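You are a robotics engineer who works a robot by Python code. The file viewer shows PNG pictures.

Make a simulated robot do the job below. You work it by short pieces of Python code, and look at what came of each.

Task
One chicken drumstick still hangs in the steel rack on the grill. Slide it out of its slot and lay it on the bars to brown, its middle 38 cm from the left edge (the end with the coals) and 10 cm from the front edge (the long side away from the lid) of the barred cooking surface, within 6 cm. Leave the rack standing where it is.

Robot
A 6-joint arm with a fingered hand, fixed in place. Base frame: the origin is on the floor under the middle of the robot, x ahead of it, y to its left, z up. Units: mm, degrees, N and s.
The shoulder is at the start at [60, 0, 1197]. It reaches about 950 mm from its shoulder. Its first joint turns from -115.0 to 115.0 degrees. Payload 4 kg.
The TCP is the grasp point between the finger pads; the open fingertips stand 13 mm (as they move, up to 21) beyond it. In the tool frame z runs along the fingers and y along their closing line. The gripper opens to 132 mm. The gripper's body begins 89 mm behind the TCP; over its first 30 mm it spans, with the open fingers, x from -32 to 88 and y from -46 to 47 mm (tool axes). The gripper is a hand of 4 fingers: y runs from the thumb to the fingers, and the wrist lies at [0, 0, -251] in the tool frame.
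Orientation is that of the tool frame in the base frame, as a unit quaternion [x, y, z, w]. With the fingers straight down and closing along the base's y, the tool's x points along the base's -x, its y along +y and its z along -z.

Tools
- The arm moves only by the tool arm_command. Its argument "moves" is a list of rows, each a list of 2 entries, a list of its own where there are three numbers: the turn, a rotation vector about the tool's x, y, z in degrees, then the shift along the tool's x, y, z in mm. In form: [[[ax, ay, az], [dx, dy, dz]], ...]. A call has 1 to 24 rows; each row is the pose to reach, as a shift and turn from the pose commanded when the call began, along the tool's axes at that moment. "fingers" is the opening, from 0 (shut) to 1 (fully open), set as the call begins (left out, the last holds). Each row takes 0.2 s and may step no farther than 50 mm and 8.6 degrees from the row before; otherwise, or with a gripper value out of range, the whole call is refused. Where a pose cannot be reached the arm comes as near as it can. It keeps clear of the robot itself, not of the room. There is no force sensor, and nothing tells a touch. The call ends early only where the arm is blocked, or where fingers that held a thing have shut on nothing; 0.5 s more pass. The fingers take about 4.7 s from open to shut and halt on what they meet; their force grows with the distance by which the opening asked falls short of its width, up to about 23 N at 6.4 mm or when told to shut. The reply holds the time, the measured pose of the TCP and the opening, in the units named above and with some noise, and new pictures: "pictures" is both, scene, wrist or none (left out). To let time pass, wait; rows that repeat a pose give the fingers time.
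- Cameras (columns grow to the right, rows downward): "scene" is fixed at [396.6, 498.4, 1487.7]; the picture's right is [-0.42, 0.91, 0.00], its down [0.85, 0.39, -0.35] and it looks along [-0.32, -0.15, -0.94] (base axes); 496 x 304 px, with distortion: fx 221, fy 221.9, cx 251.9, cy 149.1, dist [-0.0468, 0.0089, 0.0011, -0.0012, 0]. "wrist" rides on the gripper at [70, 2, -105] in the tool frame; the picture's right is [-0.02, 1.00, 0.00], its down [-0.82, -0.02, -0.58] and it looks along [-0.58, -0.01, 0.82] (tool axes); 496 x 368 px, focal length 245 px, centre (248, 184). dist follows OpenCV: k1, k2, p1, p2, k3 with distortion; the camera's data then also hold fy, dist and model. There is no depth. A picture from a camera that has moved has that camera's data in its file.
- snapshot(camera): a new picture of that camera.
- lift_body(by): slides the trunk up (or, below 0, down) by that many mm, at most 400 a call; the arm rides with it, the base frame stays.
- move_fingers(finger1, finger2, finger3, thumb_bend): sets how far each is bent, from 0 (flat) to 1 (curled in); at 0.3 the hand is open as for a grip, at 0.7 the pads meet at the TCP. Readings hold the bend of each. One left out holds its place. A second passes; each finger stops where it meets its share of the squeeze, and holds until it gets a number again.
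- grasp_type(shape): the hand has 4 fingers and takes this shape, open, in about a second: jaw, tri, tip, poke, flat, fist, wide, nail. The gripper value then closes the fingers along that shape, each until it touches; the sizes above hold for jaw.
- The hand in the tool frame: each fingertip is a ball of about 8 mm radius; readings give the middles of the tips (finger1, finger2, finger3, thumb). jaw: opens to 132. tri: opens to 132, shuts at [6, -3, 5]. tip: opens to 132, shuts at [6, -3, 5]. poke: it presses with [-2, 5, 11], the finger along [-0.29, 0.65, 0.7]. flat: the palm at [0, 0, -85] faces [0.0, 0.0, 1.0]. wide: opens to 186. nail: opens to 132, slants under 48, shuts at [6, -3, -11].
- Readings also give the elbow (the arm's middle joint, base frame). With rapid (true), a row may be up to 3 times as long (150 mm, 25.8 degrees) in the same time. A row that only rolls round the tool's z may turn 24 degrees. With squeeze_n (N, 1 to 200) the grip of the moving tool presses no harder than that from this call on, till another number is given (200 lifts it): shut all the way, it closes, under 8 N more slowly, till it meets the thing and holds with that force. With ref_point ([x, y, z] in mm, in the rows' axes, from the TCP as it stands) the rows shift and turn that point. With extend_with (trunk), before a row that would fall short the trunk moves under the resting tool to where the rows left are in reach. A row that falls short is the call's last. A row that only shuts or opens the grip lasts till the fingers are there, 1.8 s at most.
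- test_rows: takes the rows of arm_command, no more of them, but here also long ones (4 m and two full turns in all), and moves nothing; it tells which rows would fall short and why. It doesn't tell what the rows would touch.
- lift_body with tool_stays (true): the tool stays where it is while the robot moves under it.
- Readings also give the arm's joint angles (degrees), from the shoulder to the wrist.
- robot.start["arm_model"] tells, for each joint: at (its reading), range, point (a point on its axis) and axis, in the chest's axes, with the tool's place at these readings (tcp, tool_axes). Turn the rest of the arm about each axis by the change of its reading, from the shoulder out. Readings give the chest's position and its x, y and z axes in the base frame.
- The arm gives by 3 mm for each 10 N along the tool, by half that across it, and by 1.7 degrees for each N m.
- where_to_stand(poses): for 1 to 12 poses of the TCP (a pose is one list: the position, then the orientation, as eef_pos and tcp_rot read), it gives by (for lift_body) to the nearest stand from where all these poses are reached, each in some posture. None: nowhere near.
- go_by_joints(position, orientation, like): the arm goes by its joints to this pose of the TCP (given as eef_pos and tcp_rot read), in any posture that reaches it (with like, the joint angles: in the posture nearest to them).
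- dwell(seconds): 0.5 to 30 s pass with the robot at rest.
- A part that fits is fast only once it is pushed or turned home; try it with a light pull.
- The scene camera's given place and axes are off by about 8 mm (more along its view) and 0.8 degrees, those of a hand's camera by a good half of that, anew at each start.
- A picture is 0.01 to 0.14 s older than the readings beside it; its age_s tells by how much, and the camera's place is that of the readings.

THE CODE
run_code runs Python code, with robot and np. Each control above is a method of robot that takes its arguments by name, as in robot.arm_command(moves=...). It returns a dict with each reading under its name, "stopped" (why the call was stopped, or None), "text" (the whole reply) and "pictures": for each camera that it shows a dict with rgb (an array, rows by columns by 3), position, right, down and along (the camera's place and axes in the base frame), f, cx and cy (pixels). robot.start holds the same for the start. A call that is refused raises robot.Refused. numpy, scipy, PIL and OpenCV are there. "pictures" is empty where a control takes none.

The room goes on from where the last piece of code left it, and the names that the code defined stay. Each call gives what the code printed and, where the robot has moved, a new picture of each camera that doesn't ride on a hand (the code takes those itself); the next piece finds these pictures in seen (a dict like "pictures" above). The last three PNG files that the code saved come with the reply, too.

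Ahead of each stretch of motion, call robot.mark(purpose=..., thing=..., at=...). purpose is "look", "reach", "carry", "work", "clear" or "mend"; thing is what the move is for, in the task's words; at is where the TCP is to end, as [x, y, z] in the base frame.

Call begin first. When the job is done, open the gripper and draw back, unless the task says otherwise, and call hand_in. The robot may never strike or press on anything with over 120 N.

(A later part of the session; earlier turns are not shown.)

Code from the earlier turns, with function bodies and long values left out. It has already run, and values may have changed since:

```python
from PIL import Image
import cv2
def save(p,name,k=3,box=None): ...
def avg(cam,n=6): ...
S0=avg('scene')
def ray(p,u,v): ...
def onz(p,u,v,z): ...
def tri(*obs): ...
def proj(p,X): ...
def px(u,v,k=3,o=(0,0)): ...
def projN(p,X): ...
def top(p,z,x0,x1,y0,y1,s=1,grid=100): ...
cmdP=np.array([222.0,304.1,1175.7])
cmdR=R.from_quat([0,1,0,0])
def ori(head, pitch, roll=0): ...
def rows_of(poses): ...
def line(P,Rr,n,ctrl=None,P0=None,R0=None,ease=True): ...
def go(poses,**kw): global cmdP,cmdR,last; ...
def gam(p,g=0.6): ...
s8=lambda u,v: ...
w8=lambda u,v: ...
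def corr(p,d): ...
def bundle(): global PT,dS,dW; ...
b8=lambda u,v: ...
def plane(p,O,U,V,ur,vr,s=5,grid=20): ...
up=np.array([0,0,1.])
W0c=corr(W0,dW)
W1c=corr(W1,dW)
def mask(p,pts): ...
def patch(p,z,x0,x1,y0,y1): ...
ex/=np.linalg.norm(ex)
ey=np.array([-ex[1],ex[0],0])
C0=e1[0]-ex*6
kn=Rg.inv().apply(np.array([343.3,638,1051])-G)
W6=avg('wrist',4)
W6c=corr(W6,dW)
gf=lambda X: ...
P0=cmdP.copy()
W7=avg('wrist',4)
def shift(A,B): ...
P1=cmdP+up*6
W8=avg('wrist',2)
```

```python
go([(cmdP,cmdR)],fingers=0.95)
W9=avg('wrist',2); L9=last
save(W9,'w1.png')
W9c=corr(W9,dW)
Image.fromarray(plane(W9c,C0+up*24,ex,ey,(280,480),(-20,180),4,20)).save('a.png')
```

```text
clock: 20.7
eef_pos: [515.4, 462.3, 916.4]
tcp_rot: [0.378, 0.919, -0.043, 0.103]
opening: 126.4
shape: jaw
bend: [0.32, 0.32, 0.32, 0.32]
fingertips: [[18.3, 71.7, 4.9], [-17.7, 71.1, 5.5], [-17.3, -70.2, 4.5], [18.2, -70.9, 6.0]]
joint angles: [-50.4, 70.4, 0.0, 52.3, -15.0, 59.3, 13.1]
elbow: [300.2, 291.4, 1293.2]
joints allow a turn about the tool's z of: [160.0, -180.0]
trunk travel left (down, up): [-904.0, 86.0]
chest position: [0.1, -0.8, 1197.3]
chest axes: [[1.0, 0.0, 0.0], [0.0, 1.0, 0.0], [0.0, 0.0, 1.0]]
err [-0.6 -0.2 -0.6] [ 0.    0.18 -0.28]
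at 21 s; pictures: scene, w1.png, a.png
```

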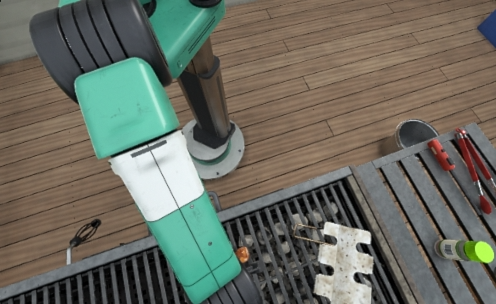

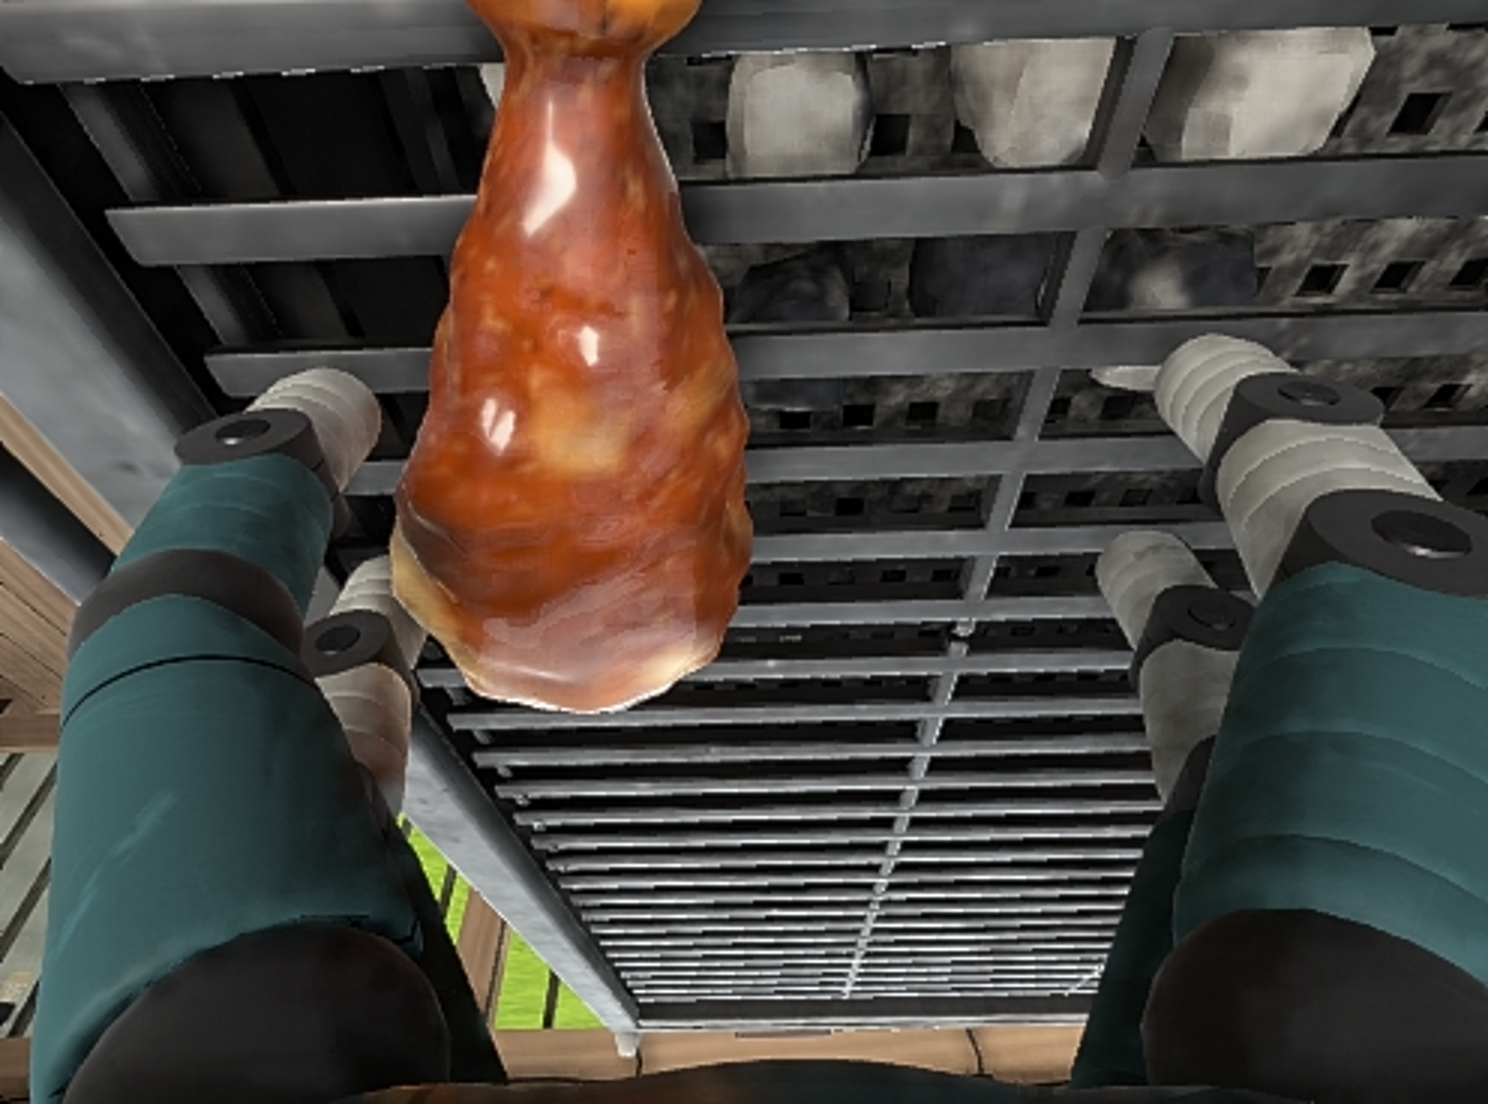

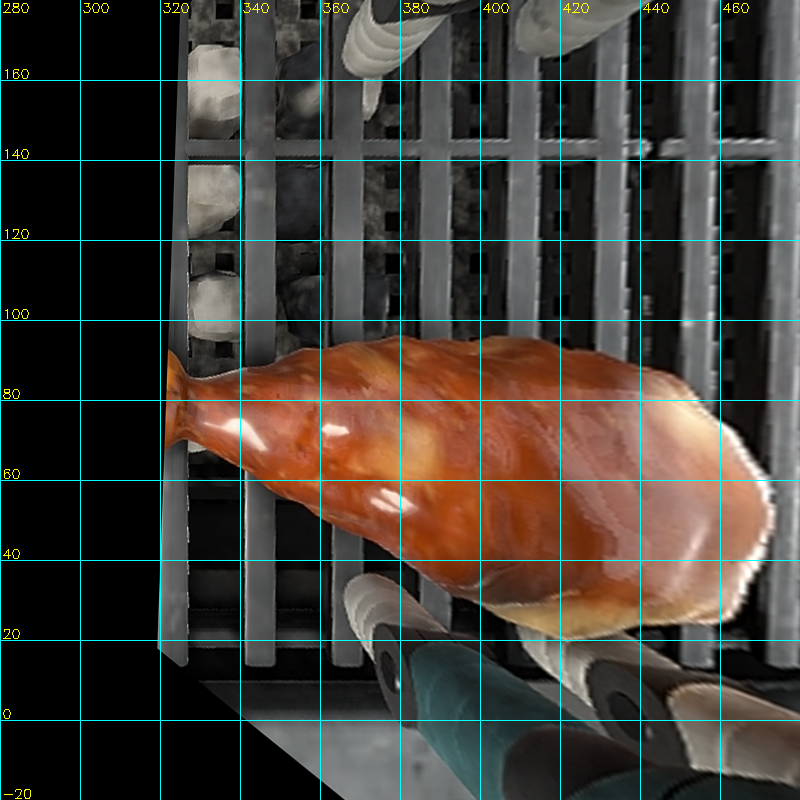

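```python
P0=cmdP.copy()
robot.mark(purpose='mend',thing='chicken drumstick',at=(P0+ey*26).round().tolist())
go([(P0+ey*d,cmdR) for d in (3,8,14,19,23,26)])
W10=avg('wrist',2)
save(W10,'w1.png')
Image.fromarray(plane(corr(W10,dW),C0+up*24,ex,ey,(280,480),(-20,180),4,20)).save('a.png')
```

```text
clock: 22.3
eef_pos: [534.3, 480.7, 916.6]
tcp_rot: [0.377, 0.919, -0.043, 0.103]
opening: 126.3
shape: jaw
bend: [0.32, 0.32, 0.32, 0.32]
fingertips: [[18.3, 71.7, 4.9], [-17.7, 71.1, 5.5], [-17.3, -70.2, 4.5], [18.2, -70.9, 6.0]]
joint angles: [-50.2, 76.9, 0.0, 36.9, -13.9, 67.9, 10.3]
elbow: [308.8, 301.2, 1248.9]
joints allow a turn about the tool's z of: [160.0, -180.0]
trunk travel left (down, up): [-904.0, 86.0]
chest position: [0.2, -0.7, 1197.3]
chest axes: [[1.0, 0.0, -0.0001], [0.0, 1.0, -0.0001], [0.0001, 0.0001, 1.0]]
err [-0.  -0.2 -0.4] [-0.01  0.18 -0.39]
at 22 s; pictures: scene, w1.png, a.png
```

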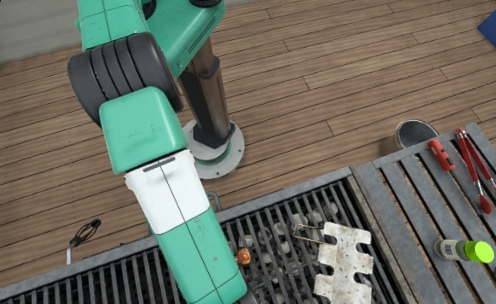

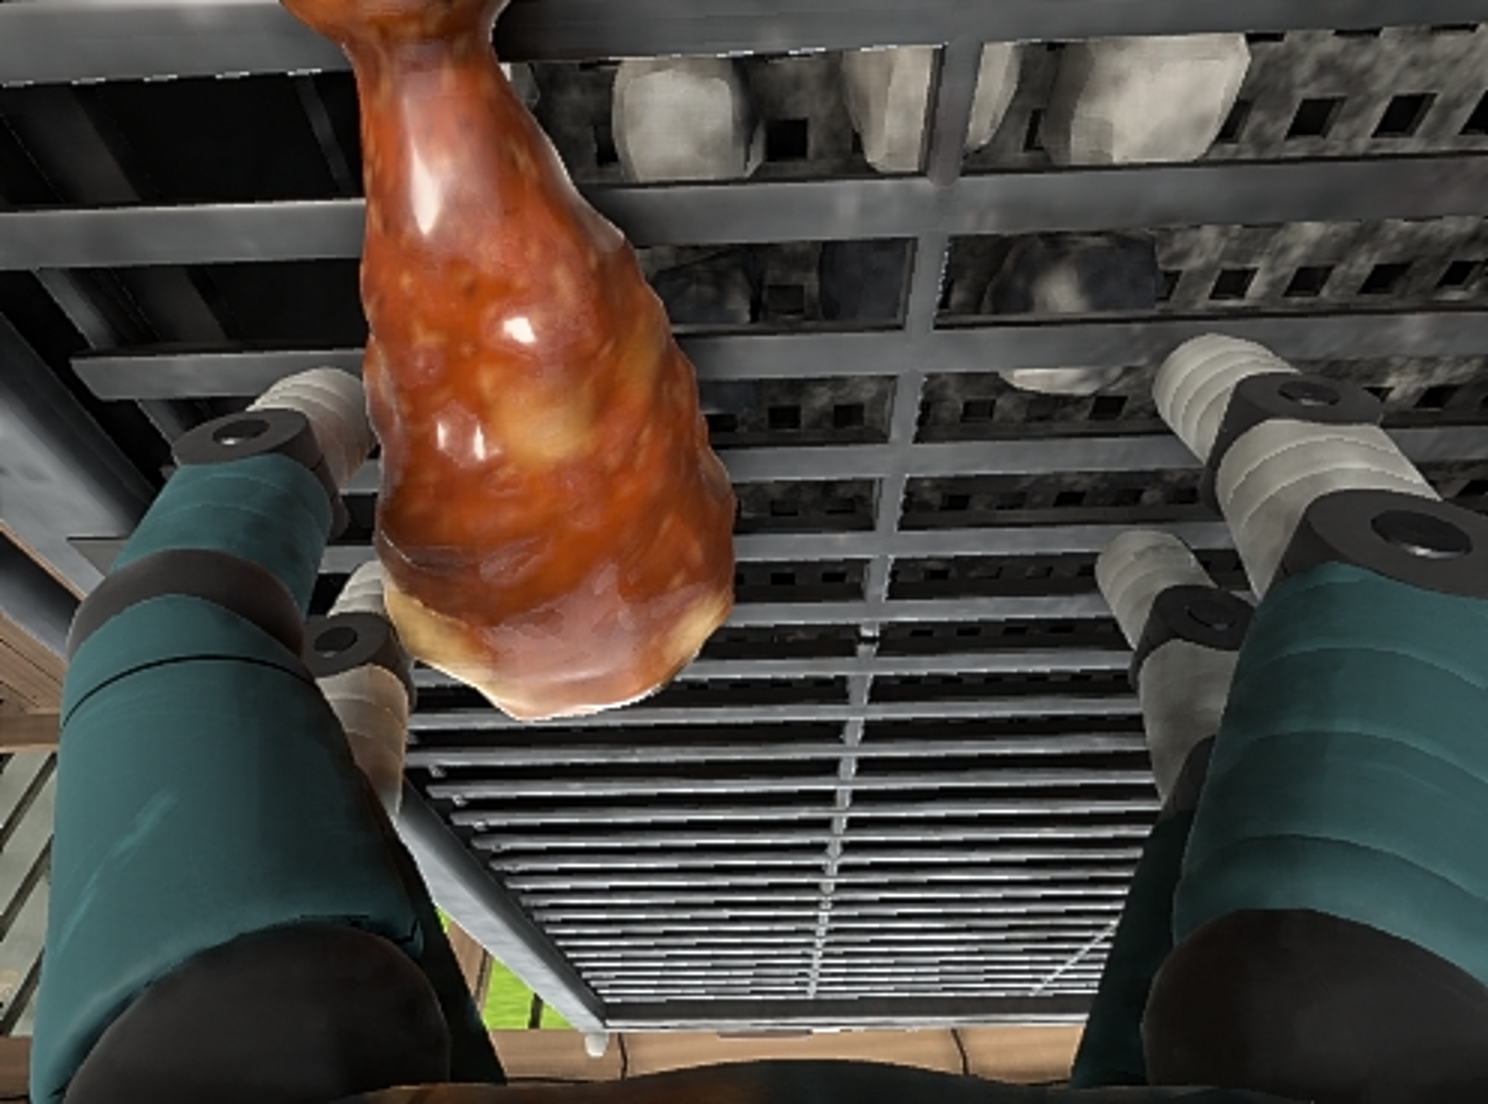

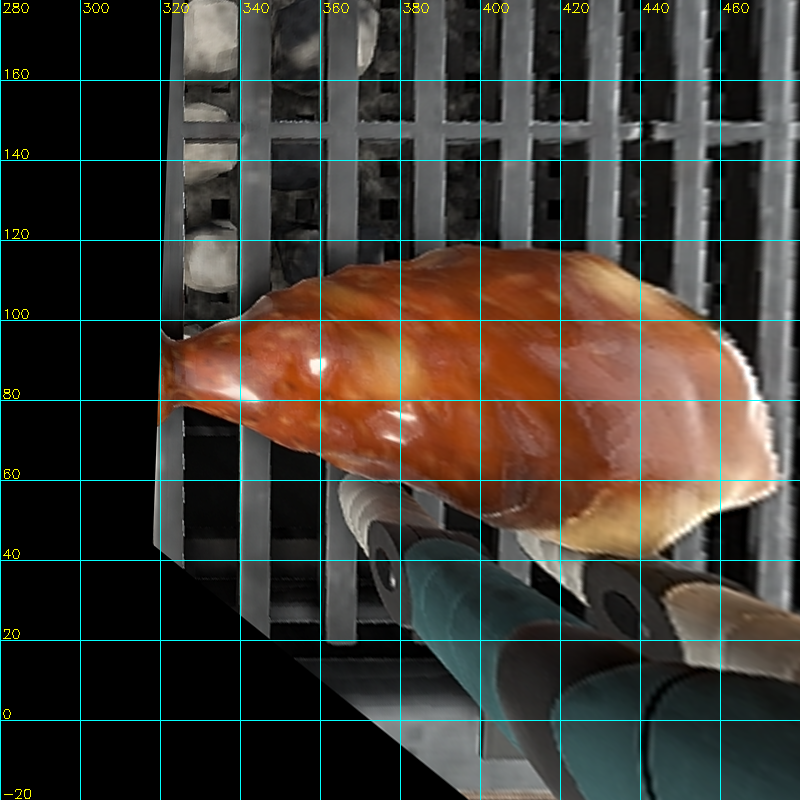

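```python
P0=cmdP.copy(); End=np.array([420,345,1090.])
pp=[(P0-ey*5,cmdR),(P0-ey*12+up*4,cmdR),(P0-ey*19+up*16,cmdR)]
pp+=line(End,ori(135,88),9,ctrl=pp[-1][0]+up*100-ey*20,P0=pp[-1][0],ease=False)
robot.mark(purpose='clear',thing='chicken drumstick',at=End.tolist())
go(pp,fingers=1.0)
W11=avg('wrist',4); S11=avg('scene',4)
save(W11,'w1.png'); save(S11,'s1.png')
Image.fromarray(np.hstack([plane(p,C0+up*22,ex,ey,(270,480),(-20,200),3,20) for p in (corr(W11,dW),corr(S11,dS))])).save('a.png')
```

```text
clock: 25.1
eef_pos: [419.5, 344.9, 1090.2]
tcp_rot: [0.381, 0.924, 0.007, -0.016]
opening: 132.0
shape: jaw
bend: [0.3, 0.3, 0.3, 0.3]
fingertips: [[17.7, 73.7, 5.1], [-18.8, 73.6, 5.5], [-17.9, -73.5, 5.5], [18.0, -74.9, 5.3]]
joint angles: [-42.8, 32.9, 0.0, 96.7, 2.6, 50.3, -4.0]
elbow: [238.3, 163.2, 1507.6]
joints allow a turn about the tool's z of: [170.0, -160.0]
trunk travel left (down, up): [-904.0, 86.0]
chest position: [0.5, -0.3, 1197.2]
chest axes: [[1.0, 0.0, -0.0004], [0.0, 1.0, -0.0005], [0.0004, 0.0005, 1.0]]
err [-0.5 -0.1  0.2] [-0.04  0.   -0.18]
at 25 s; pictures: scene, w1.png, s1.png, a.png
```

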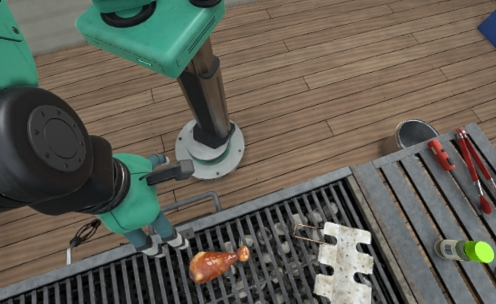

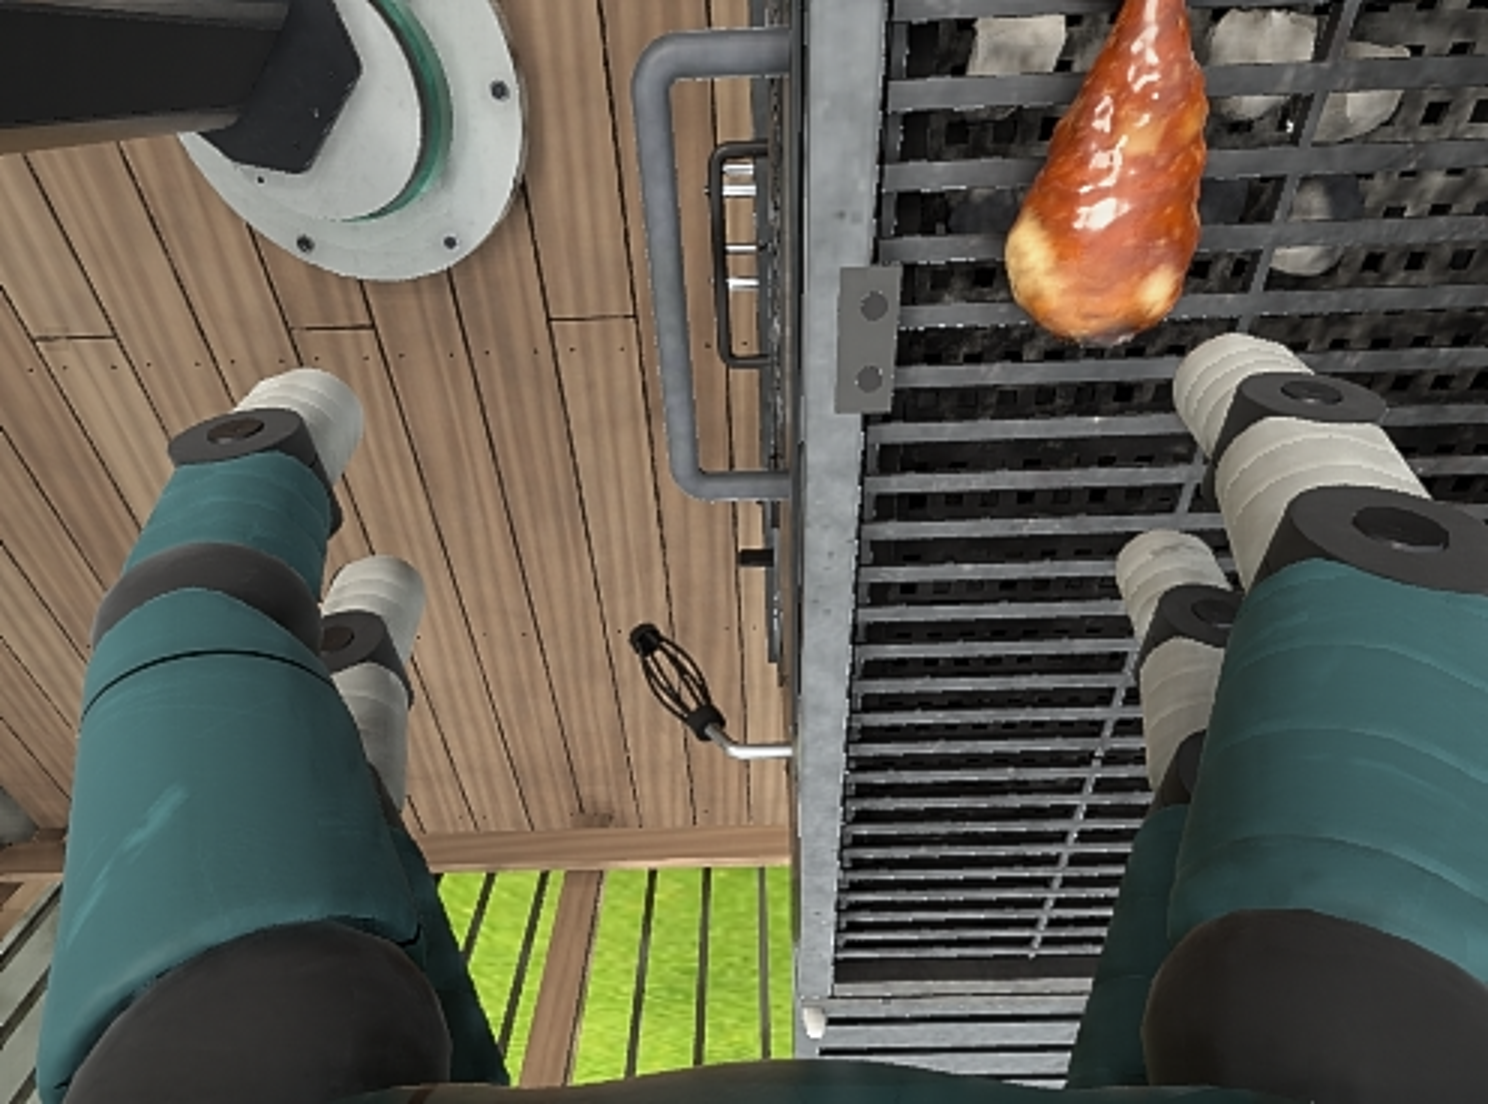

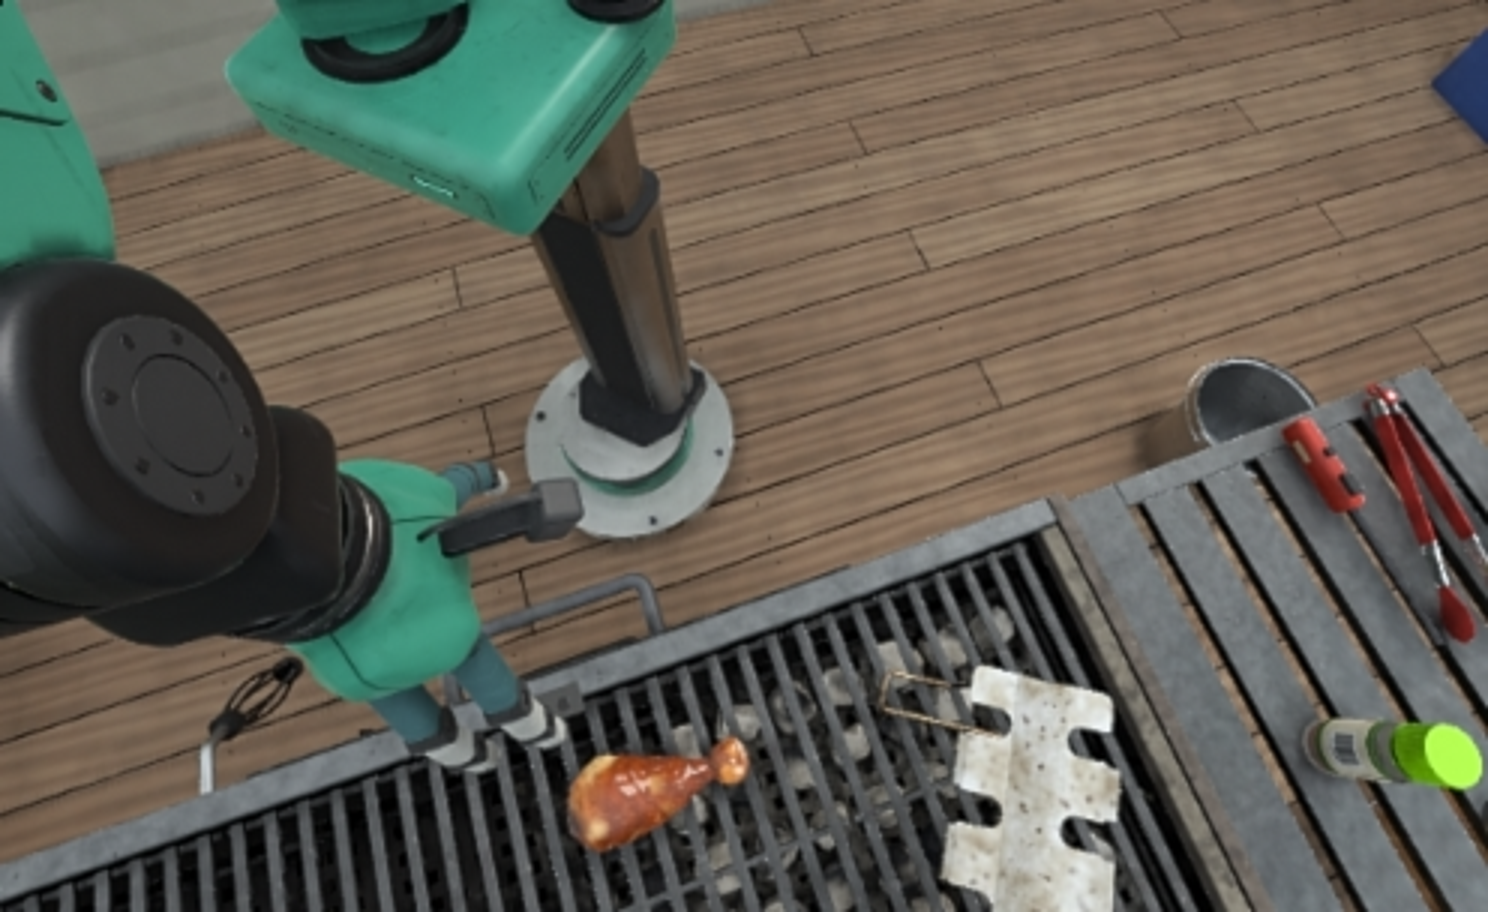

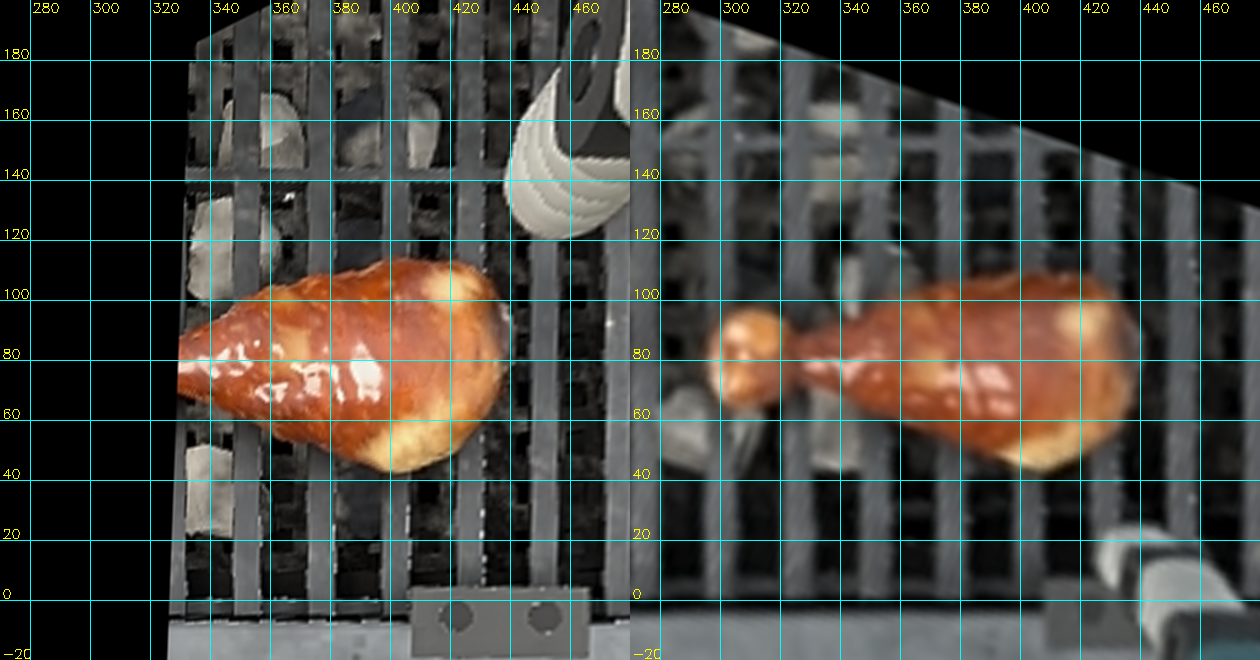

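```python
S12=avg('scene',4)
def fl(A,B,pts):
    a=cv2.cvtColor(A['rgb'],cv2.COLOR_RGB2GRAY); b=cv2.cvtColor(B['rgb'],cv2.COLOR_RGB2GRAY)
    p=np.float32(pts).reshape(-1,1,2); q,_,_=cv2.calcOpticalFlowPyrLK(a,b,p,None,winSize=(13,13),maxLevel=0); return (q-p).reshape(-1,2).round(2)
print('drumstick px',fl(S11,S12,[[243,253],[205,265]])); print('rack px',fl(S0,S12,[[369,232],[358,248],[316,291],[356,277]]))
```

```text
drumstick px [[-0.    0.  ]
 [ 0.01 -0.  ]]
rack px [[ 0.01  0.  ]
 [-0.   -0.  ]
 [ 0.    0.  ]
 [-0.01 -0.01]]
at 25 s; pictures: none, as the robot has not moved
```

Request:
hand_in()

```text
Handed in.
```

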